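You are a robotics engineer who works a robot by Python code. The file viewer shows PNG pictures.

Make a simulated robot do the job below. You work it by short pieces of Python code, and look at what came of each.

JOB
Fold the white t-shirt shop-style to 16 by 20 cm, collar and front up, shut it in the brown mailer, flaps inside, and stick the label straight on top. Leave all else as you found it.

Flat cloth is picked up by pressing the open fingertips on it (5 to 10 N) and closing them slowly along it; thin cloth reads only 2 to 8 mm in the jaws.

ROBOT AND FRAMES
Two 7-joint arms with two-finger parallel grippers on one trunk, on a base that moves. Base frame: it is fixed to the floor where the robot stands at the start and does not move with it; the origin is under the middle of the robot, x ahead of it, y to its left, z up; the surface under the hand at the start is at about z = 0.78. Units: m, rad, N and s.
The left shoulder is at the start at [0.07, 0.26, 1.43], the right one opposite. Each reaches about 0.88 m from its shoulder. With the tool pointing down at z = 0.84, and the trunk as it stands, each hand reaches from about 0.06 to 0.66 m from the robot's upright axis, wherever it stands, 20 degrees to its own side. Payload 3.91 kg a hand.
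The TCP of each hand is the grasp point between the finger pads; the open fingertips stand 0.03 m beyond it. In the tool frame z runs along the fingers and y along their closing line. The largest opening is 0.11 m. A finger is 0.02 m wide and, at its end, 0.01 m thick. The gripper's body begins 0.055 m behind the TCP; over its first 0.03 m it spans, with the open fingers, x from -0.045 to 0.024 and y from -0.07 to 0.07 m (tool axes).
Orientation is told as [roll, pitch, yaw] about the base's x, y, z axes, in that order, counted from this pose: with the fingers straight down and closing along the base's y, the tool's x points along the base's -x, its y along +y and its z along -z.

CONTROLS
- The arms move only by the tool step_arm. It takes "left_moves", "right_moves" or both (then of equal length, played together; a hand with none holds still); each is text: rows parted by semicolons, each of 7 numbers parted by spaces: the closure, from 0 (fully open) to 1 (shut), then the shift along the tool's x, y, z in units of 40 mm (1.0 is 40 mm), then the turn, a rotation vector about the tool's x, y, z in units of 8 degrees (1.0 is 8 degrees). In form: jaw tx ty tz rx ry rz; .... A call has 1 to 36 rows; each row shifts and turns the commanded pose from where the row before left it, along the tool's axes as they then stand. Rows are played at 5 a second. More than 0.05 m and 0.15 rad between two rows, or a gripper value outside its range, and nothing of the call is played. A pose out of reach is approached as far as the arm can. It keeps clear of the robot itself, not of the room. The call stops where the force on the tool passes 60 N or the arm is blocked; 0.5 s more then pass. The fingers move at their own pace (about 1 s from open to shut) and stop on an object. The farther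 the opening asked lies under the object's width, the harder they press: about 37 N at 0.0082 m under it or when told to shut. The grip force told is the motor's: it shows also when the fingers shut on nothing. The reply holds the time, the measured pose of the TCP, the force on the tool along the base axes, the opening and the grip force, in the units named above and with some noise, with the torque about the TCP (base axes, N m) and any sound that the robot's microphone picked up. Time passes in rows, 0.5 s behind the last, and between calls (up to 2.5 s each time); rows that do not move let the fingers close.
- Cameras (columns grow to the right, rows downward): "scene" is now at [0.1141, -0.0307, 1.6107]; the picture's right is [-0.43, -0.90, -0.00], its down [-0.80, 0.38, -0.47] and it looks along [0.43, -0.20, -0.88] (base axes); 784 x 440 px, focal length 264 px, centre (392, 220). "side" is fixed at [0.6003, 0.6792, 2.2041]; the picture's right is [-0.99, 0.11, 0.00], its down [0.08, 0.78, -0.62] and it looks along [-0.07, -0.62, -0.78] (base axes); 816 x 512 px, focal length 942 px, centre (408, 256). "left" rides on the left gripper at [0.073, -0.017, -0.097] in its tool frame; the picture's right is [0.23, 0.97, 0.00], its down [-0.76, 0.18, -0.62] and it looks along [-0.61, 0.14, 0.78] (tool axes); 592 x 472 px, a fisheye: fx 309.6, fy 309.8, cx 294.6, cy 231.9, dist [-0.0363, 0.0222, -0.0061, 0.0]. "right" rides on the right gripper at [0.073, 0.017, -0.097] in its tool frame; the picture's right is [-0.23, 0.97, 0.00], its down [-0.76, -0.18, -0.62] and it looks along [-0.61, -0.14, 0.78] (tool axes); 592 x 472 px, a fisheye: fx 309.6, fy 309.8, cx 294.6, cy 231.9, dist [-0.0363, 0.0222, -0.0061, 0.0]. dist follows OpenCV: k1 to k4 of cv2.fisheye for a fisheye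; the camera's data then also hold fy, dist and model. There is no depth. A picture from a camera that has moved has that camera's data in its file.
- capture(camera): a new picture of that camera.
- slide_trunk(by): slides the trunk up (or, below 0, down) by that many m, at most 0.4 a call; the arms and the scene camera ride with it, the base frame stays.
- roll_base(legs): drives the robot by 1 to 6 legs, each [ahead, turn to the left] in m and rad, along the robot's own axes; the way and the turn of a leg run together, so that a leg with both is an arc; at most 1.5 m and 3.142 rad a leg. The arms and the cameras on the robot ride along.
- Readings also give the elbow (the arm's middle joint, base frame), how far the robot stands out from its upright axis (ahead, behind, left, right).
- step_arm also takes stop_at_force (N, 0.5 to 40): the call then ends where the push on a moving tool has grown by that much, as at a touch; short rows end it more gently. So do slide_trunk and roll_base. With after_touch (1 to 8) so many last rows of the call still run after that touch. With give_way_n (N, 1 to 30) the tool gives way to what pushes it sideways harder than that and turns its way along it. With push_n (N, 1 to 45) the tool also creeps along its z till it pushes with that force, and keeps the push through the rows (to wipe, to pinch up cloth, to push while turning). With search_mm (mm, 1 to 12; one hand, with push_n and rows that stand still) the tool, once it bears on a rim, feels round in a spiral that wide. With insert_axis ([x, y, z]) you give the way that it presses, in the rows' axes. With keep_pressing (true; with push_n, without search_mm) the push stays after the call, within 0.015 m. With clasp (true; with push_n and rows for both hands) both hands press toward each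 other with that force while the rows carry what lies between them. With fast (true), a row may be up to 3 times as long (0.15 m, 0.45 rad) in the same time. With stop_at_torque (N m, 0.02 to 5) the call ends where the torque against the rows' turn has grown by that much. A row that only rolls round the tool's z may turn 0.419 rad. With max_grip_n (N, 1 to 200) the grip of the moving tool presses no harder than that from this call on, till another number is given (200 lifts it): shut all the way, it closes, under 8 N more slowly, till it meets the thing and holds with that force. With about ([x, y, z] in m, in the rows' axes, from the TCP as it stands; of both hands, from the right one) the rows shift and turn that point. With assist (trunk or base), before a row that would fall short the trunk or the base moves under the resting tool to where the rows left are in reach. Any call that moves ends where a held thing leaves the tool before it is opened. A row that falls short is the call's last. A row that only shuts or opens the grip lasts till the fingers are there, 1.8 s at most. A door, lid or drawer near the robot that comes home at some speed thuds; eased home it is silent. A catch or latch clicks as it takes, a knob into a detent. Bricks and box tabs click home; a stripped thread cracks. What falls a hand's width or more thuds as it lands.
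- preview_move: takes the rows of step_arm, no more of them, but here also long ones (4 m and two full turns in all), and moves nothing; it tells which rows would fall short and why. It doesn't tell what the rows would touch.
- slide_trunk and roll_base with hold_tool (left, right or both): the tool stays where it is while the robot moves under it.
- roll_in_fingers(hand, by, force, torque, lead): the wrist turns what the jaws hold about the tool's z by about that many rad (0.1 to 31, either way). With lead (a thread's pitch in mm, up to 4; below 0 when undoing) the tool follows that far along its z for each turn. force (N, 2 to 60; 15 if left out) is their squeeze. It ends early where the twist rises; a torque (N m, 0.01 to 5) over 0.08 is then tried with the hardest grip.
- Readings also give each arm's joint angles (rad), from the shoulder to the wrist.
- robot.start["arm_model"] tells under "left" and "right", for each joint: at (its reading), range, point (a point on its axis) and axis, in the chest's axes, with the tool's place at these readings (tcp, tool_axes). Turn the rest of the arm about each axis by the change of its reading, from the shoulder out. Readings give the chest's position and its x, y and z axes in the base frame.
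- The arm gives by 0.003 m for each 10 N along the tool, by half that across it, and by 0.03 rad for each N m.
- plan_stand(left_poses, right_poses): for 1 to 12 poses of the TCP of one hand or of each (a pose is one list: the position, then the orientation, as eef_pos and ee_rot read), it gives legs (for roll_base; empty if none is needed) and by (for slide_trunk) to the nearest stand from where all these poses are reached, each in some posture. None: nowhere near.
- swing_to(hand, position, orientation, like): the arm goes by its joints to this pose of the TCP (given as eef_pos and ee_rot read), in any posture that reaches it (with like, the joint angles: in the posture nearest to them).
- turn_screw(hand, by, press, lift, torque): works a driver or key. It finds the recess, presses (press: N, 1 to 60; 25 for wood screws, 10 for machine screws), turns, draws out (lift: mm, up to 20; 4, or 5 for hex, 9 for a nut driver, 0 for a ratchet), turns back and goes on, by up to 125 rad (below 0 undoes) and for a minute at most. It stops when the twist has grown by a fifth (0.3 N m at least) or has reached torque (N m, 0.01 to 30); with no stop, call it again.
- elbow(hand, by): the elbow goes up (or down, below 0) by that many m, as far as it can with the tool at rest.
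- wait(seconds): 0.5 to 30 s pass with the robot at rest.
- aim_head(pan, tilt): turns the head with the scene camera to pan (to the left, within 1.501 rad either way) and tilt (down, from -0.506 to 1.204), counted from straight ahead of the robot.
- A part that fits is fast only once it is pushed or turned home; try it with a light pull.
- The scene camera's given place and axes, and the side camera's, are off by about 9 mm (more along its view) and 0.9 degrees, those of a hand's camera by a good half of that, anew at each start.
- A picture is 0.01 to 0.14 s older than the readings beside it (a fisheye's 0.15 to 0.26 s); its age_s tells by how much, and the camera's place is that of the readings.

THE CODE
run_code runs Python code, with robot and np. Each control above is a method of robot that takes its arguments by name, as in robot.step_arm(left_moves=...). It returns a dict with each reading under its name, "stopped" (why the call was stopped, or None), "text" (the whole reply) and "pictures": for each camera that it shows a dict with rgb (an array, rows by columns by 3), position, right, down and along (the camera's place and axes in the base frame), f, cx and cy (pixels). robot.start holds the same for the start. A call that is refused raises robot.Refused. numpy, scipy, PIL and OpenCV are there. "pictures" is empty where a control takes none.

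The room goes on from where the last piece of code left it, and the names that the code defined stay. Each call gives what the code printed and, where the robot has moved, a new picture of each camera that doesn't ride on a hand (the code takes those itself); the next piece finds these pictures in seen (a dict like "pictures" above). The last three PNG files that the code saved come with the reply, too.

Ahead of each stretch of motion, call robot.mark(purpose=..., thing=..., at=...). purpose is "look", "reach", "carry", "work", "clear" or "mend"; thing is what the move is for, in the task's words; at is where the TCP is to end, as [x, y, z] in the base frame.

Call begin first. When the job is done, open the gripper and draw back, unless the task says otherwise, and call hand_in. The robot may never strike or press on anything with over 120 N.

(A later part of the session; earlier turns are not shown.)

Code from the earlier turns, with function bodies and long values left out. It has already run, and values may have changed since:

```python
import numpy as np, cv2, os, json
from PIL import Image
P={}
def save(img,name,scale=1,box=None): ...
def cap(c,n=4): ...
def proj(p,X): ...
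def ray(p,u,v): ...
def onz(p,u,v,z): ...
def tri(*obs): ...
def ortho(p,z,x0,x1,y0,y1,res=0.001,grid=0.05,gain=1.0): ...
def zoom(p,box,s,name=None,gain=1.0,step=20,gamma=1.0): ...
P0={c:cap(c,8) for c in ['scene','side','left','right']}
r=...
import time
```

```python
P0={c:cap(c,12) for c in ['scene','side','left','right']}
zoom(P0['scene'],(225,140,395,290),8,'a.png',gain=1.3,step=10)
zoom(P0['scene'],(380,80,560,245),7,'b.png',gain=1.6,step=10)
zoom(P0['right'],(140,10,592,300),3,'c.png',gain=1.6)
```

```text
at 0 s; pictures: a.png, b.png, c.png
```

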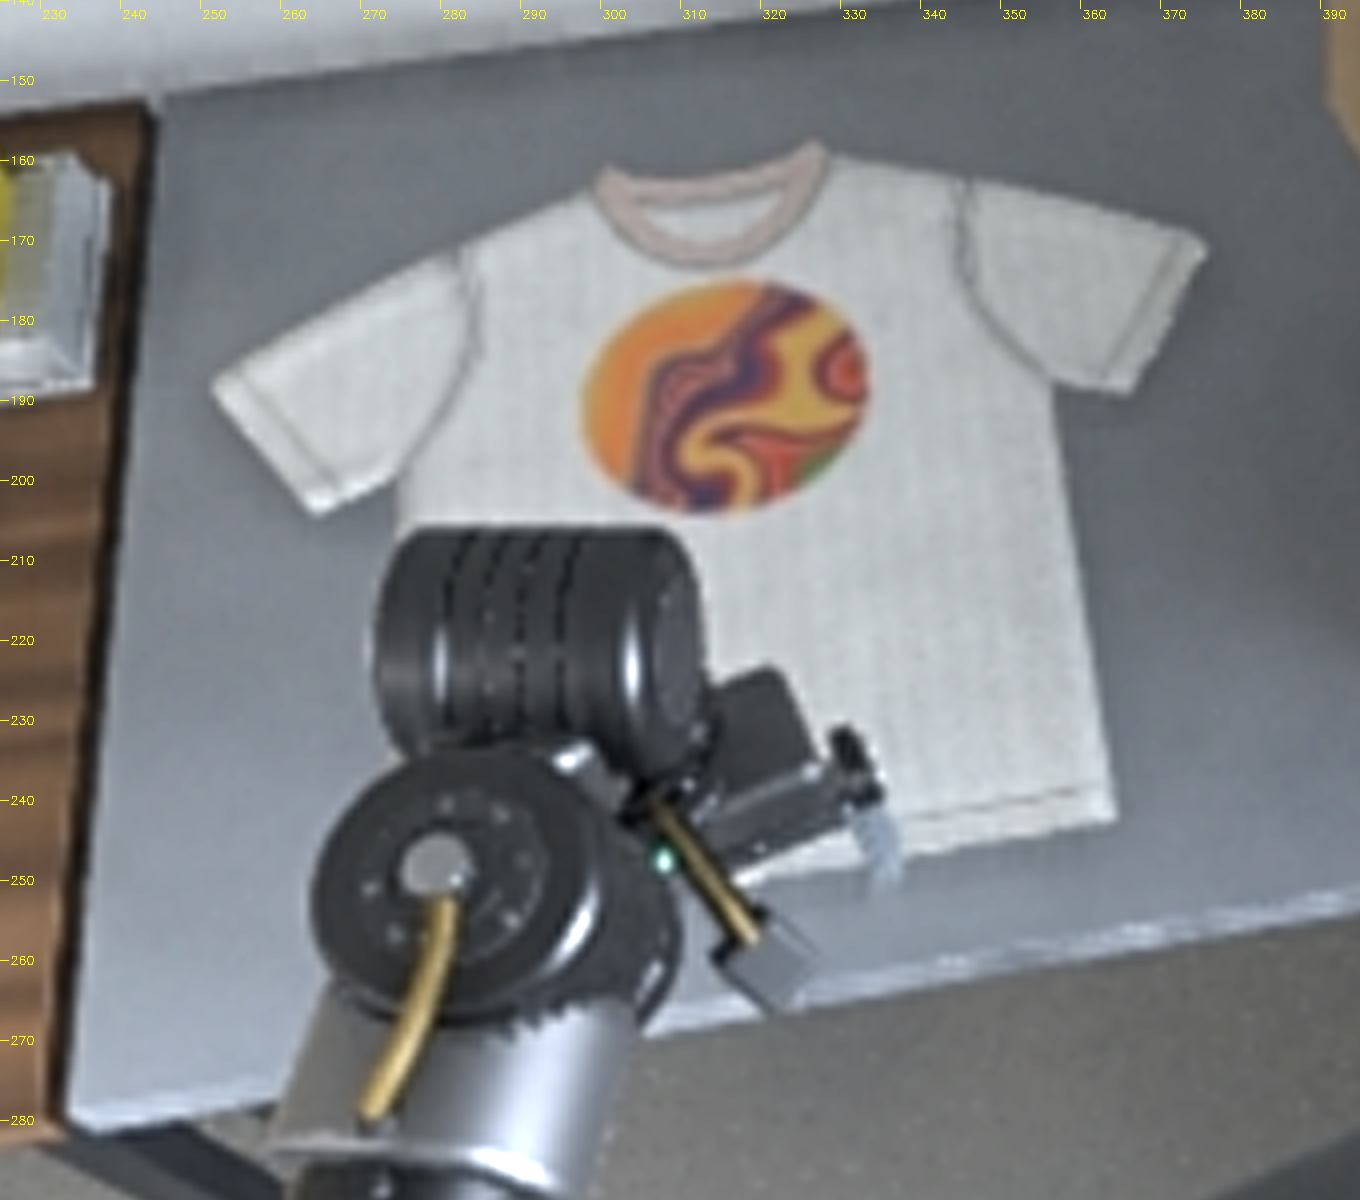

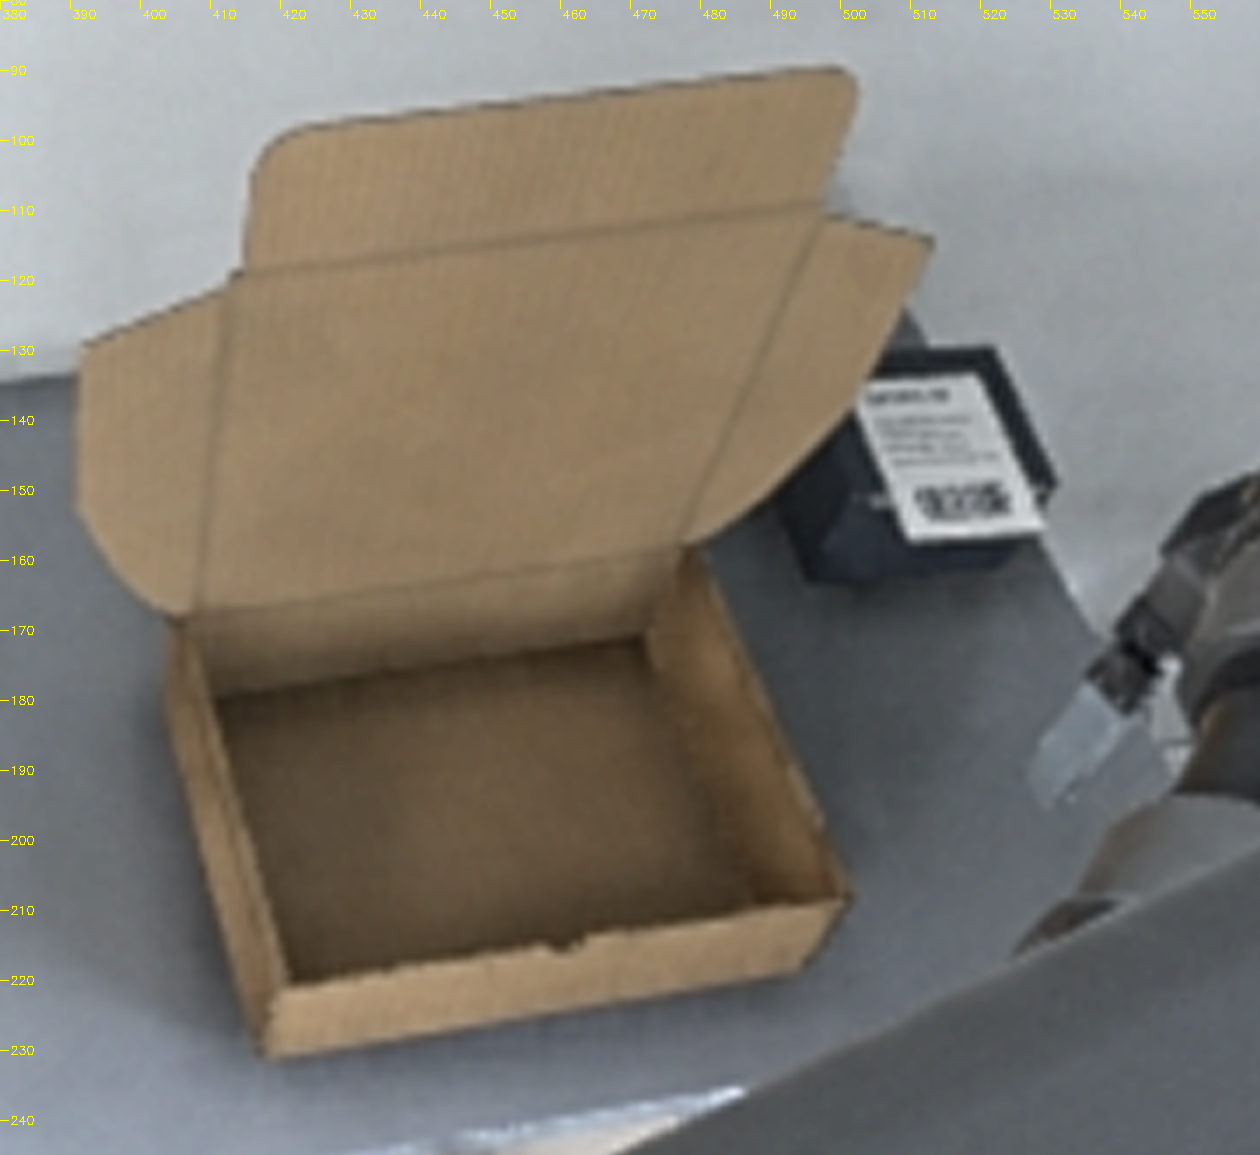

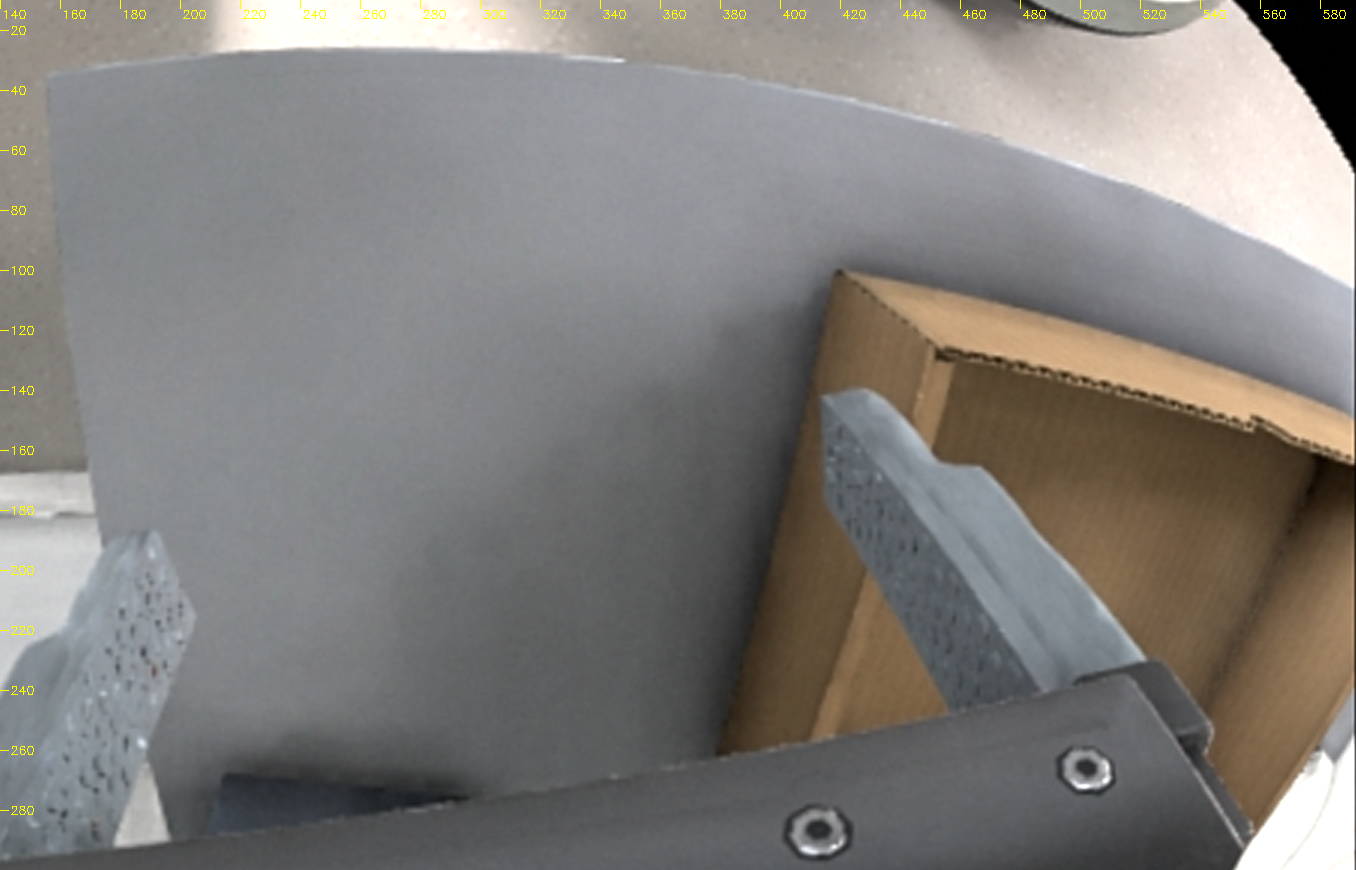

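```python
from scipy.spatial.transform import Rotation as Rot
from scipy.optimize import least_squares
R0=np.diag([-1.,1,-1])
def Rtool(rpy): return Rot.from_euler('xyz',rpy).as_matrix()@R0
def rpy_of(R): return Rot.from_matrix(R@R0.T).as_euler('xyz')
def corr(p,c):
    q=dict(p); A=np.stack([p['right'],p['down'],p['along']],1).astype(float)
    U,_,Vt=np.linalg.svd(A); A=U@Vt
    q['position']=np.asarray(p['position'])+A@c[:3]
    B=A@Rot.from_rotvec(c[3:]).as_matrix()
    q['right'],q['down'],q['along']=B[:,0],B[:,1],B[:,2]
    return q
CAMS=['scene','side','left','right']
VIEWS={'sc0':('scene',P0['scene']),'sd0':('side',P0['side']),'l0':('left',P0['left']),'r0':('right',P0['right'])}
OBS=[]
def add(view,**kw):
    for k,v in kw.items(): OBS.append((view,k,np.array(v[:2],float),v[2] if len(v)>2 else (0.5 if view.startswith('sc') else 0.8 if view.startswith('sd') else 1.5)))
add('sc0',t_colL=(300.9,160.6),t_colR=(327.3,157.5),t_slRt=(376,170.6),t_slRb=(366.4,189.4),t_apR=(356.9,188),t_hemR=(364.8,242.5),t_slLt=(251.2,188.5),t_slLb=(264.5,204.8),t_apL=(274.8,199.8),t_tabFL=(233.3,279,1),
 t_bFL=(417.9,231.3),t_bFR=(494.6,218.6),bFRt=(501.9,208.1),bFLt=(418.9,221.4,1),labNL=(509.7,157.6),labNR=(529.6,155.4),flR=(513.6,114),flL=(391.7,129.3))
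add('sd0',t_colL=(171,468.4),t_colR=(189.8,413.4),t_slRt=(277.4,328.8),t_slRb=(315.2,359.2),t_apR=(302.2,376),t_bFL=(444.3,306.8),bFLt=(446.5,282,1.5),bFRt=(465.3,165.8),t_bBL=(323,291),labNL=(371.5,113.5),labNR=(380.8,88.8),flR=(353.3,60.5),flL=(305.3,221.3,2),t_tabFR=(503,110),k_rf=(471.8,118.8,2),k_lf=(462,496,2))
add('l0',t_hemR=(94.5,119),t_tabFL=(498.5,262.5,2),k_l1=(173,151.3,3),k_l2=(172.5,186.3,3),k_l3=(398,198,3),k_l4=(383.3,226.3,3))
add('r0',t_tabFR=(156,35),t_bFR=(419.7,99.7),bFRt=(451.7,125.7),k_r1=(414,142.3,3),k_r2=(414.7,175.7,3),k_r3=(192.7,187.3,3),k_r4=(205.3,215,3))
pl=np.array(robot.start['left_eef_pos']); pr=np.array(robot.start['right_eef_pos'])
KNOWN={'k_rf':pr+R0@[0,0.06,0.03],'k_lf':pl+R0@[0,0.06,0.03],
'k_l1':pl+R0@[0.01,-0.055,0.03],'k_l2':pl+R0@[-0.01,-0.055,0.03],'k_l3':pl+R0@[0.01,0.055,0.03],'k_l4':pl+R0@[-0.01,0.055,0.03],
'k_r1':pr+R0@[0.01,0.055,0.03],'k_r2':pr+R0@[-0.01,0.055,0.03],'k_r3':pr+R0@[0.01,-0.055,0.03],'k_r4':pr+R0@[-0.01,-0.055,0.03]}
for k in KNOWN:
    for o in OBS:
        if o[1]==k: print(k,np.round(proj(VIEWS[o[0]][1],KNOWN[k]),1),o[2])
ZT=[0.78,0.005]
def BA(verbose=True):
    names=sorted({o[1] for o in OBS if o[1] not in KNOWN})
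    X0=[]
    for n in names:
        ob=[(VIEWS[o[0]][1],*o[2]) for o in OBS if o[1]==n]
        X0.append(onz(*ob[0],0.78) if n.startswith('t_') else tri(*ob)[0])
    x0=np.r_[np.zeros(24),ZT[0],np.ravel(X0)]
    def f(x,det=False):
        C={c:x[6*i:6*i+6] for i,c in enumerate(CAMS)}; zt=x[24]
        X=dict(zip(names,x[25:].reshape(-1,3))); X.update(KNOWN)
        V={k:corr(p,C[c]) for k,(c,p) in VIEWS.items()}
        r=[(proj(V[o[0]],X[o[1]])-o[2])/o[3] for o in OBS]
        if det: return C,zt,X,r
        r=list(np.ravel(r))
        for c in CAMS:
            s=1 if c in('scene','side') else 0.55
            r+=list(C[c]/(s*np.array([.005,.005,.009,.01,.01,.01])))
        r.append((zt-ZT[0])/ZT[1])
        r+=[(X[n][2]-zt-0.001)/0.001 for n in names if n.startswith('t_')]
        return np.array(r)
    s=least_squares(f,x0,loss='soft_l1',f_scale=2)
    C,zt,X,r=f(s.x,True)
    if verbose:
        for c in CAMS: print(c,np.round(C[c],4))
        print('zt',zt,'cost',s.cost)
        for o,e in zip(OBS,r):
            if np.abs(e).max()>1.5: print('res',o[0],o[1],np.round(e*o[3],1))
    return C,zt,X
CAL,zt,XP=BA()
for k,v in XP.items():
    if k not in KNOWN: print(k,np.round(v,4))
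```

```text
k_rf [472.  123.6] [471.8 118.8]
k_lf [461.2 496. ] [462. 496.]
k_l1 [183.7 148.5] [173.  151.3]
k_l2 [181.9 184.8] [172.5 186.3]
k_l3 [405.  194.5] [398. 198.]
k_l4 [390.  225.1] [383.3 226.3]
k_r1 [404.1 147.6] [414.  142.3]
k_r2 [405.9 184.2] [414.7 175.7]
k_r3 [181.8 193.5] [192.7 187.3]
k_r4 [196.9 224.3] [205.3 215. ]
scene [ 0.0029  0.0013 -0.0001  0.0015  0.0268  0.0056]
side [-0.0006 -0.0021  0.0146 -0.0063  0.001   0.0013]
left [ 0.0037 -0.001   0.0007 -0.0006  0.0034  0.0003]
right [-0.0046  0.0033 -0.0001 -0.0024 -0.0028 -0.0025]
zt 0.7801567322613403 cost 14.083694463410353
bFLt [ 0.4253 -0.3027  0.8625]
bFRt [ 0.3507 -0.5836  0.8543]
flL [ 0.6574 -0.3157  1.0443]
flR [ 0.5526 -0.6912  1.047 ]
labNL [ 0.5195 -0.7515  0.8526]
labNR [ 0.4939 -0.8246  0.8538]
t_apL [0.7694 0.1035 0.7812]
t_apR [ 0.6897 -0.1891  0.781 ]
t_bBL [ 0.6447 -0.3667  0.7812]
t_bFL [ 0.4262 -0.3082  0.781 ]
t_bFR [ 0.35   -0.5835  0.7813]
t_colL [ 0.9083 -0.0387  0.7813]
t_colR [ 0.881  -0.1377  0.7808]
t_hemR [ 0.468  -0.1253  0.7811]
t_slLb [0.7641 0.1425 0.7812]
t_slLt [0.8572 0.1699 0.7812]
t_slRb [ 0.6663 -0.2198  0.7813]
t_slRt [ 0.7311 -0.2907  0.7815]
t_tabFL [0.5337 0.2944 0.781 ]
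t_tabFR [ 0.2307 -0.8071  0.7813]
at 0 s; pictures: none, as the robot has not moved
```

```python
TH=np.radians(-15.4)
Rt=Rot.from_euler('z',TH).as_matrix()
def W(u,v=None,z=None):
    a=np.array(u if v is None else [u,v,z],float); return a@Rt.T
def T(X): return np.asarray(X,float)@Rt
for k,v in XP.items():
    if k not in KNOWN: print(k,np.round(T(v),4))
AM=robot.start['arm_model']
def fk(h,q):
    m=AM[h]; R=np.eye(3); t=np.zeros(3); pts=[]; axs=[]
    for i in range(7):
        p=np.array(m['point'][i]); a=np.array(m['axis'][i]); a=a/np.linalg.norm(a)
        pts.append(R@p+t); axs.append(R@a)
        Ri=Rot.from_rotvec(a*(q[i]-m['at'][i])).as_matrix()
        t=t+R@(p-Ri@p); R=R@Ri
    return R@np.array(m['tcp'])+t, R@np.array(m['tool_axes']).T, np.array(pts), np.array(axs)
print(np.round(fk('left',np.zeros(7))[2],3), np.round(fk('left',np.zeros(7))[3],2),fk('left',np.zeros(7))[:2])
def ik(h,p,R,q0,w=None,fix=None):
    q=np.array(q0,float); lo,hi=np.array(AM[h]['range']).T
    for it in range(80):
        pp,RR,pts,axs=fk(h,q)
        e=np.r_[p-pp,0.3*Rot.from_matrix(R@RR.T).as_rotvec()]
        if np.linalg.norm(e)<1e-4: break
        J=np.r_[np.cross(axs,pp-pts).T,0.3*axs.T]
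        if fix is not None: J[:,fix]=0
        dq=J.T@np.linalg.solve(J@J.T+1e-4*np.eye(6),e)
        dq*=min(1,0.3/np.abs(dq).max()); q=np.clip(q+dq,lo,hi)
    return q,np.linalg.norm(e)
ST=dict(robot.start)
def pose(h): return np.array(ST[h+'_eef_pos']),Rtool(ST[h+'_ee_rot'])
def rows_from(p,R,seq):
    out=[]
    for (pn,Rn,j) in seq:
        t=R.T@(pn-p)/0.04; r=Rot.from_matrix(R.T@Rn).as_rotvec()/np.radians(8)
        out.append('%.4f %.4f %.4f %.4f %.4f %.4f %.4f'%(j,*t,*r)); p,R=pn,Rn
    return '; '.join(out)
for h,s in (('left',1),('right',-1)):
    p,R=pose(h)
    for d in ([0.04,0,0],[0,0.04,0],[0,0,0.04],[0,0.1,0.1],[0,-0.04,0],[-0.04,0,0]):
        print(h,d,robot.preview_move(**{h+'_moves':rows_from(p,R,[(p+np.array(d),R,0)])})['text'])
```

```text
bFLt [ 0.4904 -0.1789  0.8625]
bFRt [ 0.4931 -0.4695  0.8543]
flL [ 0.7176 -0.1298  1.0443]
flR [ 0.7163 -0.5196  1.047 ]
labNL [ 0.7004 -0.5865  0.8526]
labNR [ 0.6951 -0.6638  0.8538]
t_apL [0.7143 0.3041 0.7812]
t_apR [0.7152 0.0009 0.781 ]
t_bBL [ 0.7189 -0.1823  0.7812]
t_bFL [ 0.4928 -0.1839  0.781 ]
t_bFR [ 0.4924 -0.4695  0.7813]
t_colL [0.886  0.2039 0.7813]
t_colR [0.886  0.1012 0.7808]
t_hemR [0.4844 0.0035 0.7811]
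t_slLb [0.6989 0.3403 0.7812]
t_slLt [0.7813 0.3914 0.7812]
t_slRb [ 0.7008 -0.0349  0.7813]
t_slRt [ 0.7821 -0.0861  0.7815]
t_tabFL [0.4364 0.4256 0.781 ]
t_tabFR [ 0.4368 -0.7169  0.7813]
[[ 0.07   0.188  0.   ]
 [ 0.07   0.26  -0.   ]
 [ 0.07   0.26  -0.114]
 [ 0.101  0.26  -0.378]
 [ 0.07   0.26  -0.61 ]
 [ 0.07   0.26  -0.688]
 [ 0.07   0.26  -0.743]] [[ 0. -1.  0.]
 [ 1.  0.  0.]
 [-0.  0.  1.]
 [-0. -1.  0.]
 [ 1.  0.  0.]
 [-0. -1.  0.]
 [-0.  0.  1.]] (array([ 0.06997279,  0.26033436, -0.87800975]), array([[-1.00000012e+00,  3.25521872e-05,  1.33974287e-04],
       [ 3.23198265e-05,  1.00000005e+00, -2.41550965e-04],
       [-1.33982087e-04, -2.41546576e-04, -1.00000017e+00]]))
left [0.04, 0, 0] left hand would fall short: row 1 (row 1: the arm would meet the robot's body; short by 0.039 m and 0.0 rad; another posture of the arm reaches the last pose; with assist the robot looks for a place from which the rows are in reach)
left [0, 0.04, 0] every row is in reach
left [0, 0, 0.04] every row is in reach
left [0, 0.1, 0.1] left hand would fall short: row 1 (row 1: the arm would meet the robot's body; short by 0.034 m and 0.0 rad; another posture of the arm reaches the last pose; with assist the robot looks for a place from which the rows are in reach)
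left [0, -0.04, 0] left hand would fall short: row 1 (row 1: the arm would meet the robot's body; short by 0.04 m and 0.0 rad; another posture of the arm reaches the last pose; with assist the robot looks for a place from which the rows are in reach)
left [-0.04, 0, 0] every row is in reach
right [0.04, 0, 0] every row is in reach
right [0, 0.04, 0] every row is in reach
right [0, 0, 0.04] every row is in reach
right [0, 0.1, 0.1] right hand would fall short: row 1 (row 1: joint 6 at its end (1 is at the shoulder); short by 0.076 m and 0.0 rad; another posture of the arm reaches the last pose; with assist the robot looks for a place from which the rows are in reach)
right [0, -0.04, 0] every row is in reach
right [-0.04, 0, 0] every row is in reach
at 0 s; pictures: scene, side
```

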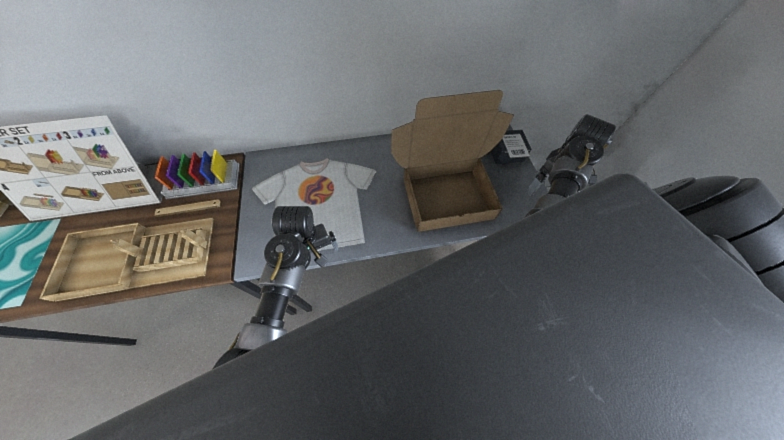

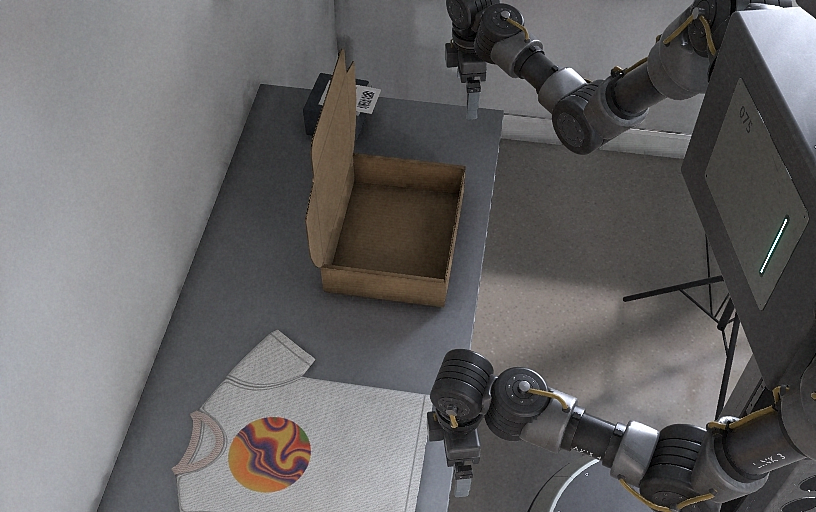

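```python
PC={c:corr(P0[c],CAL[c]) for c in CAMS}
im=zoom(PC['side'],(480,0,816,512),2.2,None,gain=1.4)
def draw(im,p,pts,box,s,col=(255,0,0),closed=False):
    uv=(proj(p,np.array(pts))-np.array(box[:2]))*s
    cv2.polylines(im,[np.round(uv).astype(np.int32)],closed,col,1,cv2.LINE_AA)
box=(480,0,816,512)
a=np.linspace(0,2*np.pi,60)
draw(im,PC['side'],np.c_[0.28*np.cos(a),0.28*np.sin(a),0*a+0.2],box,2.2)
draw(im,PC['side'],[[0,0,0],[0,0,1.6]],box,2.2,(0,255,0))
for z in (1.1,1.2,1.3,1.4,1.5): draw(im,PC['side'],[[0.14,-0.15,z],[0.14,0.15,z]],box,2.2,(0,255,255))
save(im,'a.png')
def onplane(p,u,v,n,d):
    r=ray(p,u,v); o=np.asarray(p['position']); n=np.asarray(n,float); return o+r*(d-o@n)/(r@n)
for uv in [(735,12),(682,172),(760,395),(741,77),(705,177),(759,310),(808,231)]:
    print(uv,np.round(onplane(PC['side'],*uv,[1,0,0],0.14),3))
zoom(PC['scene'],(150,200,460,400),4,'b.png',gain=1.4)
for uv in [(310,310),(292,311)]: print(np.round(T(onz(PC['scene'],*uv,0.02)),3))
for uv in [(350,95),(373,107)]: print(np.round(T(onz(PC['left'],*uv,0.02)),3))
```

```text
(735, 12) [ 0.14  -0.155  1.529]
(682, 172) [ 0.14  -0.154  1.268]
(760, 395) [0.14  0.175 1.245]
(741, 77) [ 0.14  -0.096  1.485]
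(705, 177) [ 0.14  -0.096  1.321]
(759, 310) [0.14  0.108 1.319]
(808, 231) [0.14  0.119 1.472]
[0.462 0.377 0.02 ]
[0.476 0.478 0.02 ]
[0.47  0.378 0.02 ]
[0.464 0.465 0.02 ]
at 0 s; pictures: a.png, b.png
```

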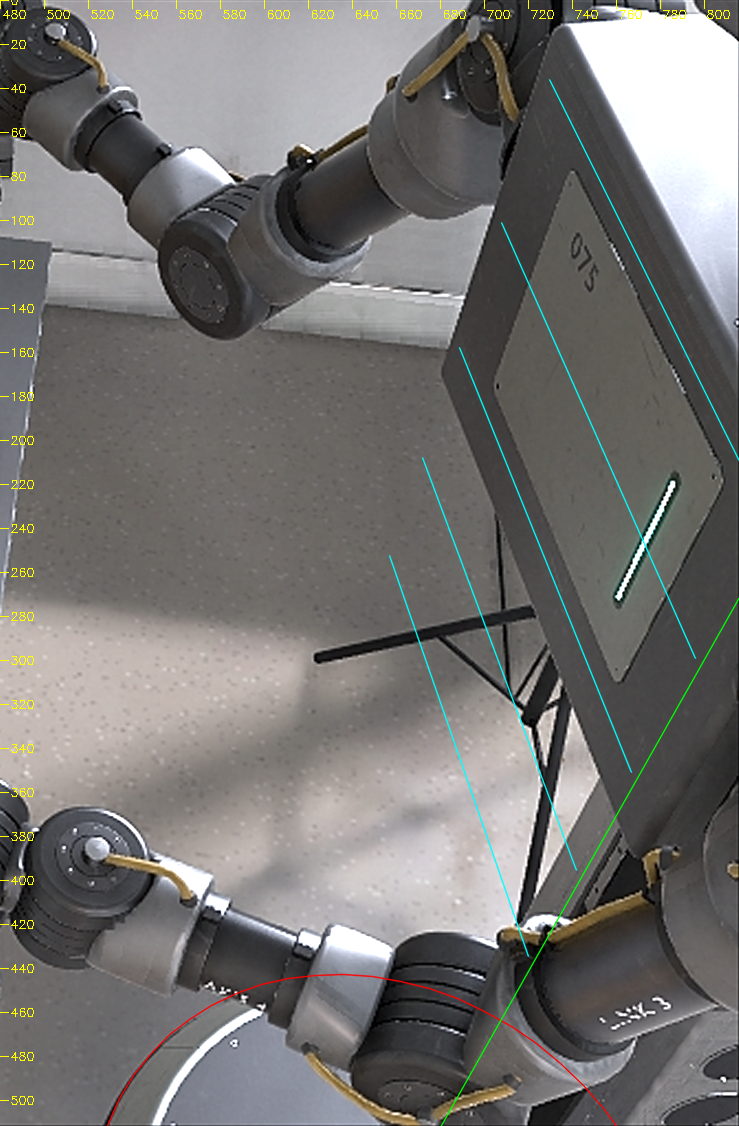

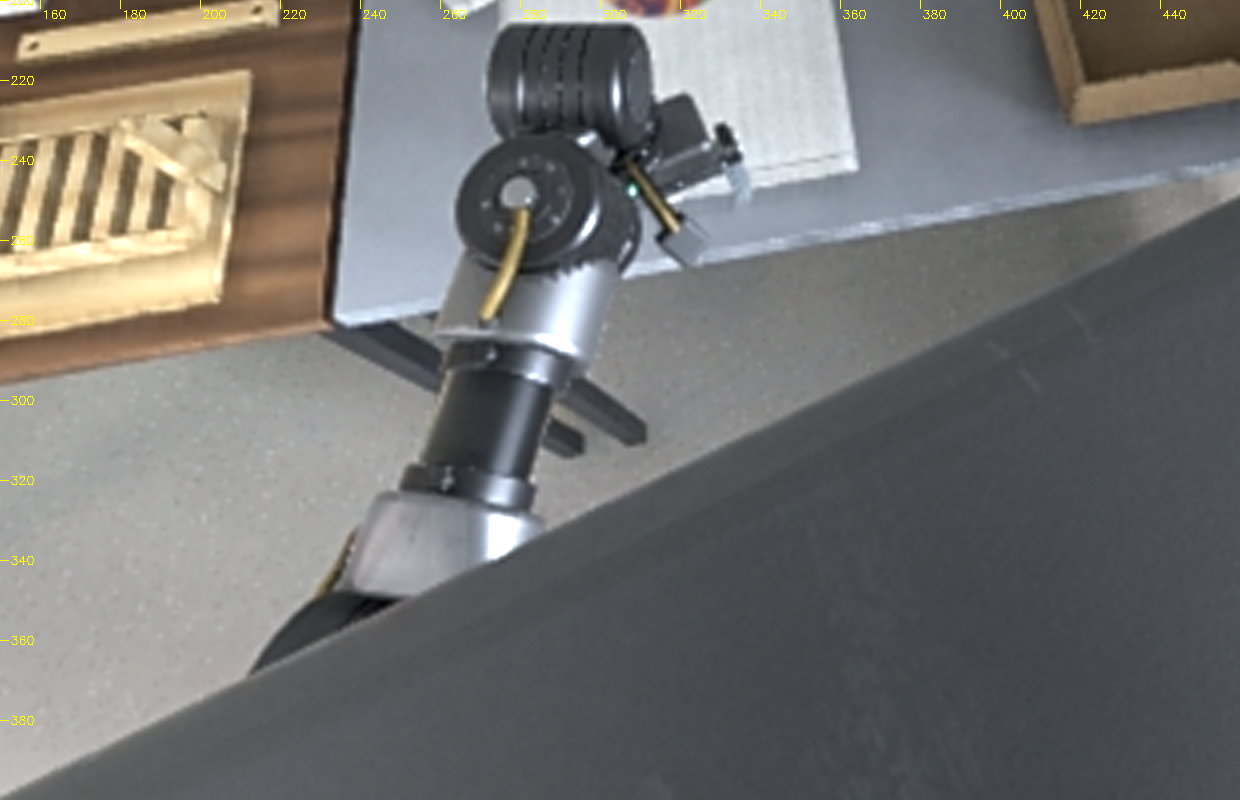

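```python
for uv in [(625,299),(719,330),(720,415)]: print('tripod',np.round(T(onz(PC['side'],*uv,0.01)),3))
def boxdist(P,lo,hi): return np.linalg.norm(np.maximum(0,np.maximum(lo-P,P-hi)),axis=-1)
CH=(np.array([-0.05,-0.165,-0.175]),np.array([0.145,0.165,0.1]))
def chestd(pts):
    s=np.linspace(0.25,1,12)[:,None]; a=pts[1]+(pts[3]-pts[1])*s
    return boxdist(a,*CH).min()
print('start chest dist',chestd(fk('left',AM['left']['at'])[2]))
def Rt_(pitch=0,roll=0,yaw=0):
    # table-frame tool orientation; pitch>0: fingers point away from robot (+u); roll>0: fingers point to +v; yaw about z first
    return Rot.from_euler('x',np.radians(roll)).as_matrix()@Rot.from_euler('y',-np.radians(pitch)).as_matrix()@Rot.from_euler('z',np.radians(yaw)).as_matrix()@R0
def tochest(stand,tip,R):
    ub,vb,hd,zs=stand; Rb=Rot.from_euler('z',np.radians(hd)).as_matrix()
    p=np.array(tip)-R[:,2]*0.03
    return Rb.T@(p-np.array([ub,vb,zs])),Rb.T@R
def sols(h,p,R,q2s=np.arange(-0.1,1.3,0.1)):
    out=[]; s=1 if h=='left' else -1
    q=np.array([0.6,0,-0.3*s,1.2,0,-1.6,0])
    for q2 in q2s:
        q0=q.copy(); q0[1]=q2
        qq,e=ik(h,p,R,q0,fix=1)
        if e<1e-3:
            q=qq; lo,hi=np.array(AM[h]['range']).T; pts=fk(h,qq)[2]
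            out.append((qq,min(np.minimum(qq-lo,hi-qq)),chestd(pts),pts))
    return out
def keyposes(far_pitch,near_pitch):
    F=[];N=[]
    for v,z,ro in [(0.073,0.785,0),(0.24,0.95,0),(0.07,0.80,30),(0.233,0.785,0),(0.07,0.95,0),(0.235,0.80,-30)]:
        F.append(([0.835,v,z],Rt_(far_pitch,ro))); N.append(([0.505,v,z],Rt_(near_pitch,ro)))
    return F,N
def evalstand(stand,farhand,fp=15,npi=0,show=False):
    F,N=keyposes(fp,npi); near='left' if farhand=='right' else 'right'; res=[]
    for h,K in((farhand,F),(near,N)):
        for tip,R in K:
            S=[s for s in sols(h,*tochest(stand,tip,R),q2s=np.arange(-0.1,1.0,0.2)) if s[1]>0.08 and s[2]>0.08]
            res.append(len(S))
            if show: print(h,tip,[round(s[0][1],1) for s in S], np.round(S[0][0],2) if S else '')
    return res
t=time.time()
for stand,fh in [((0.22,0.15,0,1.3),'left'),((0.22,0.2,-20,1.3),'left'),((0.22,0.15,-20,1.3),'left'),((0.22,0.1,20,1.3),'right'),((0.22,0.0,15,1.3),'right'),((0.22,0.0,30,1.3),'right'),((0.22,0.15,15,1.3),'right'),((0.22,0.1,20,1.22),'right'),((0.18,0.1,20,1.22),'right')]:
    print(stand,fh,evalstand(stand,fh))
print(time.time()-t)
```

```text
tripod [ 0.039 -0.83   0.01 ]
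tripod [-0.22  -0.765  0.01 ]
tripod [-0.212 -0.495  0.01 ]
start chest dist 0.05945825719926168
(0.22, 0.15, 0, 1.3) left [0, 0, 0, 1, 0, 3, 0, 0, 0, 0, 0, 0]
(0.22, 0.2, -20, 1.3) left [0, 0, 0, 0, 0, 3, 0, 0, 0, 0, 0, 0]
(0.22, 0.15, -20, 1.3) left [1, 0, 0, 1, 0, 3, 0, 0, 1, 0, 0, 0]
(0.22, 0.1, 20, 1.3) right [1, 0, 3, 0, 0, 0, 0, 0, 0, 0, 0, 0]
(0.22, 0.0, 15, 1.3) right [0, 0, 2, 0, 0, 0, 0, 0, 0, 0, 0, 0]
(0.22, 0.0, 30, 1.3) right [1, 0, 5, 0, 0, 0, 0, 0, 0, 0, 0, 0]
(0.22, 0.15, 15, 1.3) right [0, 0, 3, 0, 0, 0, 0, 0, 0, 0, 0, 0]
(0.22, 0.1, 20, 1.22) right [1, 0, 1, 0, 0, 0, 0, 0, 0, 0, 0, 0]
(0.18, 0.1, 20, 1.22) right [2, 0, 1, 1, 0, 0, 0, 0, 0, 0, 0, 0]
9.431195735931396
at 0 s; pictures: none, as the robot has not moved
```

```python
Z0={h:fk(h,np.zeros(7)) for h in('left','right')}
print(np.round(Z0['right'][2],4),np.round(Z0['right'][3],2),np.round(Z0['left'][2],4))
def rotm(a,t):
    a=np.round(a); K=np.array([[0,-a[2],a[1]],[a[2],0,-a[0]],[-a[1],a[0],0]])
    t=np.asarray(t)[...,None,None]; return np.eye(3)+np.sin(t)*K+(1-np.cos(t))*(K@K)
def allik(h,p,R,n7=121):
    _,Rz,P,A=Z0[h]; S=P[1]; l56=P[4][2]-P[5][2]; l6=P[5][2]-Z0[h][0][2]
    P6=p-l6*R[:,2]; G7=R@R0.T
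    q7=np.linspace(-3,3,n7); q6=np.linspace(-2.007,2.007,81)
    G6=G7@rotm(A[6],-q7)
    q4t=np.linspace(0.035,2.513,200); Sf=(P[3]-P[4])+rotm(A[3],-q4t)@(S-P[3]); Dt=np.linalg.norm(Sf,axis=1)
    k=np.argmax(Dt); q4t,Sf,Dt=q4t[k:][::-1],Sf[k:][::-1],Dt[k:][::-1]
    def ev(G5):
        P5=P6+G5[...,:,2]*l56; d=S-P5; D=np.linalg.norm(d,axis=-1)
        e=(d*G5[...,:,0]).sum(-1)-np.interp(D,Dt,Sf[:,0])
        return e,D,d,P5
    e,D,_,_=ev(G6[:,None]@rotm(A[5],-q6)[None])
    i,j=np.nonzero(e[:,:-1]*e[:,1:]<0)
    if len(i)==0: return np.zeros((0,7)),np.zeros((0,3)),np.zeros((0,3))
    a6=q6[j]+(q6[1]-q6[0])*e[i,j]/(e[i,j]-e[i,j+1]); G5=G6[i]@rotm(A[5],-a6)
    e,D,d,P5=ev(G5); ok=(D<Dt[-1])&(D>Dt[0]); a4=np.interp(D,Dt,q4t); sz=np.sign(np.interp(D,Dt,Sf[:,2]))
    dl=np.einsum('nij,ni->nj',G5,d)
    a5=np.arctan2(dl[:,1]*sz,dl[:,2]*sz)*np.round(A[4][0])
    G4=G5@rotm(A[4],-a5); G3=G4@rotm(A[3],-a4)
    E=Rot.from_matrix(G3).as_euler('YXZ'); sg=np.round([A[0][1],A[1][0],A[2][2]])
    Q=[];
    for EE in (E,np.c_[E[:,0]-np.pi*np.sign(E[:,0]),np.pi*np.sign(E[:,1])-E[:,1],E[:,2]-np.pi*np.sign(E[:,2])]):
        Q.append(np.c_[EE*sg,a4,a5,a6,q7[i]])
    Q=np.concatenate(Q); El=np.tile(S+G3@(P[3]-S),(2,1)); P5=np.tile(P5,(2,1))
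    lo,hi=np.array(AM[h]['range']).T; ok=np.tile(ok,2)&(Q>lo).all(1)&(Q<hi).all(1)
    return Q[ok],El[ok],P5[ok]
def goodik(h,p,R,mg=0.08,cd=0.07):
    Q,E,P5=allik(h,p,R); lo,hi=np.array(AM[h]['range']).T; S=Z0[h][2][1]
    m=np.minimum(Q-lo,hi-Q).min(1) if len(Q) else np.zeros(0)
    c=boxdist(S+(E-S)[:,None]*np.linspace(.25,1,10)[:,None],*CH).min(1) if len(Q) else np.zeros(0)
    c2=boxdist(E[:,None]+(P5-E)[:,None]*np.linspace(0,1.3,8)[:,None],*CH).min(1) if len(Q) else np.zeros(0)
    ok=(m>mg)&(c>cd)&(c2>cd)&(Q[:,1]<1.4)
    return Q[ok],E[ok],m[ok],c[ok]
p,R=fk('right',AM['right']['at'])[:2]
t=time.time(); Q,E,m,c=goodik('right',p,R,0,0.05); print(time.time()-t)
for q,e in zip(Q,E): print(np.round(q,2),np.round(e,2),np.round(np.linalg.norm(fk('right',q)[0]-p),4))
```

```text
[[ 6.980e-02 -1.874e-01  1.000e-04]
 [ 6.980e-02 -2.598e-01  1.000e-04]
 [ 6.990e-02 -2.598e-01 -1.134e-01]
 [ 1.009e-01 -2.600e-01 -3.782e-01]
 [ 6.990e-02 -2.601e-01 -6.104e-01]
 [ 6.990e-02 -2.600e-01 -6.879e-01]
 [ 6.990e-02 -2.600e-01 -7.429e-01]] [[ 0. -1.  0.]
 [-1. -0. -0.]
 [ 0. -0. -1.]
 [ 0. -1.  0.]
 [-1.  0. -0.]
 [-0. -1.  0.]
 [ 0. -0. -1.]] [[ 0.0698  0.1881  0.    ]
 [ 0.0698  0.2605 -0.    ]
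 [ 0.0698  0.2604 -0.1135]
 [ 0.1009  0.2605 -0.3784]
 [ 0.0699  0.2603 -0.6105]
 [ 0.0699  0.2604 -0.688 ]
 [ 0.07    0.2603 -0.743 ]]
0.008270263671875
[ 0.32  0.58  0.49  1.03  1.42 -1.89 -2.1 ] [ 0.19 -0.48 -0.28] 0.0003
[ 0.31  0.57  0.51  1.06  1.37 -1.88 -2.05] [ 0.19 -0.48 -0.29] 0.0003
[ 0.3   0.56  0.53  1.09  1.31 -1.88 -2.  ] [ 0.19 -0.48 -0.29] 0.0003
[ 0.29  0.55  0.55  1.11  1.25 -1.87 -1.95] [ 0.19 -0.47 -0.29] 0.0003
[ 0.28  0.54  0.57  1.13  1.19 -1.86 -1.9 ] [ 0.18 -0.47 -0.3 ] 0.0002
[ 0.27  0.53  0.59  1.16  1.13 -1.86 -1.85] [ 0.18 -0.47 -0.3 ] 0.0002
[ 0.27  0.52  0.61  1.18  1.07 -1.85 -1.8 ] [ 0.18 -0.46 -0.3 ] 0.0002
[ 0.26  0.51  0.63  1.2   1.   -1.85 -1.75] [ 0.18 -0.46 -0.3 ] 0.0002
[ 0.26  0.5   0.65  1.21  0.94 -1.84 -1.7 ] [ 0.17 -0.46 -0.31] 0.0002
[ 0.25  0.49  0.68  1.23  0.87 -1.84 -1.65] [ 0.17 -0.46 -0.31] 0.0003
[ 0.25  0.48  0.7   1.25  0.81 -1.83 -1.6 ] [ 0.17 -0.45 -0.31] 0.0003
[ 0.24  0.48  0.72  1.26  0.74 -1.83 -1.55] [ 0.17 -0.45 -0.31] 0.0003
[ 0.24  0.47  0.75  1.27  0.67 -1.83 -1.5 ] [ 0.17 -0.45 -0.31] 0.0003
[ 0.24  0.46  0.77  1.29  0.6  -1.82 -1.45] [ 0.17 -0.45 -0.31] 0.0002
[ 0.24  0.45  0.79  1.3   0.53 -1.82 -1.4 ] [ 0.17 -0.44 -0.32] 0.0002
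[ 0.24  0.44  0.82  1.31  0.46 -1.82 -1.35] [ 0.17 -0.44 -0.32] 0.0002
[ 0.24  0.43  0.84  1.31  0.39 -1.82 -1.3 ] [ 0.17 -0.44 -0.32] 0.0002
[ 0.24  0.43  0.87  1.32  0.32 -1.82 -1.25] [ 0.17 -0.44 -0.32] 0.0002
[ 0.25  0.42  0.89  1.33  0.25 -1.81 -1.2 ] [ 0.17 -0.44 -0.32] 0.0002
[ 0.25  0.42  0.91  1.33  0.18 -1.81 -1.15] [ 0.17 -0.44 -0.32] 0.0002
[ 0.25  0.41  0.94  1.33  0.1  -1.81 -1.1 ] [ 0.17 -0.43 -0.32] 0.0001
[ 0.26  0.41  0.96  1.33  0.03 -1.81 -1.05] [ 0.17 -0.43 -0.32] 0.0001
[ 0.26  0.4   0.99  1.33 -0.04 -1.81 -1.  ] [ 0.17 -0.43 -0.32] 0.0001
[ 0.27  0.4   1.01  1.33 -0.11 -1.81 -0.95] [ 0.18 -0.43 -0.32] 0.0001
[ 0.28  0.4   1.03  1.33 -0.19 -1.81 -0.9 ] [ 0.18 -0.43 -0.32] 0.0001
[ 0.28  0.4   1.06  1.33 -0.26 -1.81 -0.85] [ 0.18 -0.43 -0.32] 0.0001
[ 0.29  0.4   1.08  1.32 -0.33 -1.82 -0.8 ] [ 0.18 -0.43 -0.32] 0.0001
[ 0.3   0.4   1.1   1.31 -0.4  -1.82 -0.75] [ 0.18 -0.43 -0.32] 0.0002
[ 0.31  0.4   1.12  1.31 -0.47 -1.82 -0.7 ] [ 0.18 -0.43 -0.32] 0.0002
[ 0.32  0.4   1.14  1.3  -0.54 -1.82 -0.65] [ 0.19 -0.43 -0.32] 0.0002
[ 0.32  0.41  1.17  1.29 -0.61 -1.82 -0.6 ] [ 0.19 -0.44 -0.31] 0.0002
[ 0.33  0.41  1.19  1.27 -0.68 -1.83 -0.55] [ 0.19 -0.44 -0.31] 0.0002
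[ 0.34  0.42  1.2   1.26 -0.75 -1.83 -0.5 ] [ 0.19 -0.44 -0.31] 0.0002
[ 0.35  0.42  1.22  1.25 -0.82 -1.83 -0.45] [ 0.19 -0.44 -0.31] 0.0002
[ 0.36  0.43  1.24  1.23 -0.88 -1.84 -0.4 ] [ 0.2  -0.44 -0.31] 0.0001
[ 0.37  0.44  1.26  1.21 -0.95 -1.84 -0.35] [ 0.2  -0.45 -0.31] 0.0001
[ 0.37  0.44  1.27  1.19 -1.01 -1.85 -0.3 ] [ 0.2  -0.45 -0.3 ] 0.0001
[ 0.38  0.45  1.29  1.17 -1.07 -1.85 -0.25] [ 0.2  -0.45 -0.3 ] 0.0001
[ 0.39  0.46  1.3   1.15 -1.14 -1.86 -0.2 ] [ 0.2  -0.45 -0.3 ] 0.0001
[ 0.4   0.47  1.31  1.13 -1.2  -1.86 -0.15] [ 0.2  -0.46 -0.29] 0.0001
[ 0.41  0.48  1.32  1.11 -1.26 -1.87 -0.1 ] [ 0.2  -0.46 -0.29] 0.0001
[ 0.42  0.49  1.33  1.08 -1.31 -1.88 -0.05] [ 0.21 -0.47 -0.29] 0.0001
[ 0.42  0.5   1.34  1.06 -1.37 -1.88  0.  ] [ 0.21 -0.47 -0.29] 0.0001
[ 0.43  0.52  1.35  1.03 -1.43 -1.89  0.05] [ 0.21 -0.47 -0.28] 0.0001
[ 0.15  1.12 -0.06  1.04 -1.41 -0.43  1.05] [ 0.12 -0.6  -0.16] 0.0003
[ 0.16  1.17 -0.19  1.06 -1.36 -0.34  1.1 ] [ 0.13 -0.61 -0.15] 0.0003
[ 0.2   1.21 -0.33  1.09 -1.3  -0.26  1.15] [ 0.13 -0.61 -0.13] 0.0003
[ 0.25  1.25 -0.48  1.11 -1.24 -0.18  1.2 ] [ 0.13 -0.61 -0.12] 0.0003
[ 0.33  1.29 -0.65  1.14 -1.18 -0.12  1.25] [ 0.13 -0.62 -0.11] 0.0003
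[ 0.43  1.32 -0.84  1.16 -1.12 -0.06  1.3 ] [ 0.14 -0.62 -0.1 ] 0.0004
[ 0.57  1.34 -1.06  1.18 -1.06 -0.    1.35] [ 0.14 -0.62 -0.09] 0.0004
[ 0.73  1.36 -1.3   1.2  -0.99  0.05  1.4 ] [ 0.15 -0.62 -0.07] 0.0004
[ 0.92  1.37 -1.56  1.22 -0.93  0.09  1.45] [ 0.15 -0.62 -0.06] 0.0004
[ 1.1   1.36 -1.82  1.23 -0.86  0.13  1.5 ] [ 0.16 -0.62 -0.05] 0.0003
[ 1.27  1.35 -2.06  1.25 -0.8   0.16  1.55] [ 0.17 -0.62 -0.05] 0.0004
[ 1.41  1.34 -2.27  1.26 -0.73  0.19  1.6 ] [ 0.18 -0.62 -0.04] 0.0004
[ 1.52  1.31 -2.45  1.28 -0.66  0.22  1.65] [ 0.18 -0.62 -0.03] 0.0003
[1.57 0.76 2.54 1.28 0.62 0.23 2.55] [ 0.33 -0.53 -0.03] 0.0002
[1.54 0.73 2.49 1.27 0.69 0.21 2.6 ] [ 0.34 -0.53 -0.03] 0.0003
[1.51 0.7  2.44 1.26 0.76 0.18 2.65] [ 0.34 -0.52 -0.04] 0.0002
[1.47 0.68 2.39 1.24 0.83 0.15 2.7 ] [ 0.35 -0.51 -0.05] 0.0003
[1.44 0.65 2.33 1.23 0.89 0.11 2.75] [ 0.35 -0.51 -0.06] 0.0002
[1.4  0.63 2.28 1.21 0.96 0.07 2.8 ] [ 0.35 -0.5  -0.07] 0.0002
[1.36 0.61 2.22 1.19 1.02 0.02 2.85] [ 0.36 -0.5  -0.08] 0.0002
[ 1.32  0.59  2.15  1.17  1.08 -0.03  2.9 ] [ 0.36 -0.49 -0.09] 0.0002
[ 1.28  0.57  2.09  1.15  1.15 -0.08  2.95] [ 0.36 -0.49 -0.1 ] 0.0002
[ 1.23  0.55  2.02  1.13  1.21 -0.15  3.  ] [ 0.36 -0.48 -0.11] 0.0002
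at 0 s; pictures: none, as the robot has not moved
```

```python
def minpitch(h,tip,roll=0,yaw=0,ps=range(-20,75,5),q5max=1.1):
    ok=[]
    for pi in ps:
        R=Rt_(pi,roll,yaw); Q,E,m,c=goodik(h,np.array(tip)-0.03*R[:,2],R,mg=0.05,cd=0.065)
        if len(Q) and ((np.abs(Q[:,4])<q5max)&(np.abs(Q[:,2])<1.6)).any(): ok.append(pi)
    return ok
for dz in (-0.65,-0.56,-0.48,-0.39):
    print('tip z rel shoulder',dz)
    print('  x \\ y',*['%9.2f'%y for y in (0.1,0.0,-0.1,-0.2,-0.3)])
    for x in (0.25,0.3,0.35,0.45,0.55,0.6,0.65,0.7):
        row=[]
        for y in (0.1,0.0,-0.1,-0.2,-0.3):
            o=minpitch('right',[x,y,dz]); row.append('%3d..%3d '%(o[0],o[-1]) if o else '    -    ')
        print('%6.2f '%x,*row)
```

```text
tip z rel shoulder -0.65
  x \ y      0.10      0.00     -0.10     -0.20     -0.30
  0.25   15.. 15  -10.. 50  -20.. 70  -20.. 70  -20.. 70 
  0.30      -      -5.. 50  -20.. 70  -20.. 70  -20.. 70 
  0.35      -      -5.. 55  -15.. 70  -20.. 70  -20.. 70 
  0.45      -      -5.. 55  -20.. 70  -20.. 70  -20.. 70 
  0.55      -      15.. 50   -5.. 70  -10.. 70  -10.. 70 
  0.60      -      30.. 45    5.. 65    0.. 70    0.. 70 
  0.65      -         -      25.. 55   15.. 70   15.. 70 
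  0.70      -         -         -      40.. 50   35.. 50 
tip z rel shoulder -0.56
  x \ y      0.10      0.00     -0.10     -0.20     -0.30
  0.25   10.. 20  -10.. 55  -10.. 70  -10.. 70  -10.. 70 
  0.30   15.. 25  -10.. 60  -10.. 70  -10.. 70  -10.. 70 
  0.35   20.. 30   -5.. 65  -10.. 70   -5.. 70   -5.. 70 
  0.45   25.. 35   10.. 70  -15.. 70  -10.. 70  -10.. 70 
  0.55   40.. 40    0.. 70  -20.. 70  -20.. 70  -20.. 70 
  0.60      -       5.. 65  -10.. 70  -15.. 70  -15.. 70 
  0.65      -      20.. 60    5.. 70    0.. 70    0.. 70 
  0.70      -      40.. 55   15.. 70   10.. 70   10.. 70 
tip z rel shoulder -0.48
  x \ y      0.10      0.00     -0.10     -0.20     -0.30
  0.25      -      15.. 70   25.. 70    5.. 70    5.. 70 
  0.30   20.. 30   10.. 70   10.. 70   10.. 70   10.. 70 
  0.35   25.. 40   10.. 45   10.. 70   10.. 70   10.. 70 
  0.45   30.. 45    5.. 70    5.. 70    5.. 70    5.. 70 
  0.55   30.. 45   20.. 70  -10.. 70    0.. 70    0.. 70 
  0.60   35.. 50   -5.. 70  -20.. 70  -20.. 70  -20.. 70 
  0.65   45.. 50    5.. 70   -5.. 70  -10.. 70  -10.. 70 
  0.70      -      20.. 70    5.. 70    0.. 70    0.. 70 
tip z rel shoulder -0.39
  x \ y      0.10      0.00     -0.10     -0.20     -0.30
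  0.25      -         -      70.. 70   65.. 70   65.. 70 
  0.30      -         -         -      65.. 70   65.. 70 
  0.35      -         -      35.. 40   60.. 70   60.. 70 
  0.45   25.. 60   25.. 60   25.. 70   25.. 70   35.. 70 
  0.55   35.. 55   15.. 60   15.. 70   20.. 70   20.. 70 
  0.60   35.. 55  -15.. 70   10.. 70   15.. 70   15.. 70 
  0.65   35.. 60   -5.. 70  -15.. 70  -20.. 70  -20.. 70 
  0.70   45.. 60   10.. 70   -5.. 70   -5.. 70   -5.. 70
at 0 s; pictures: none, as the robot has not moved
```

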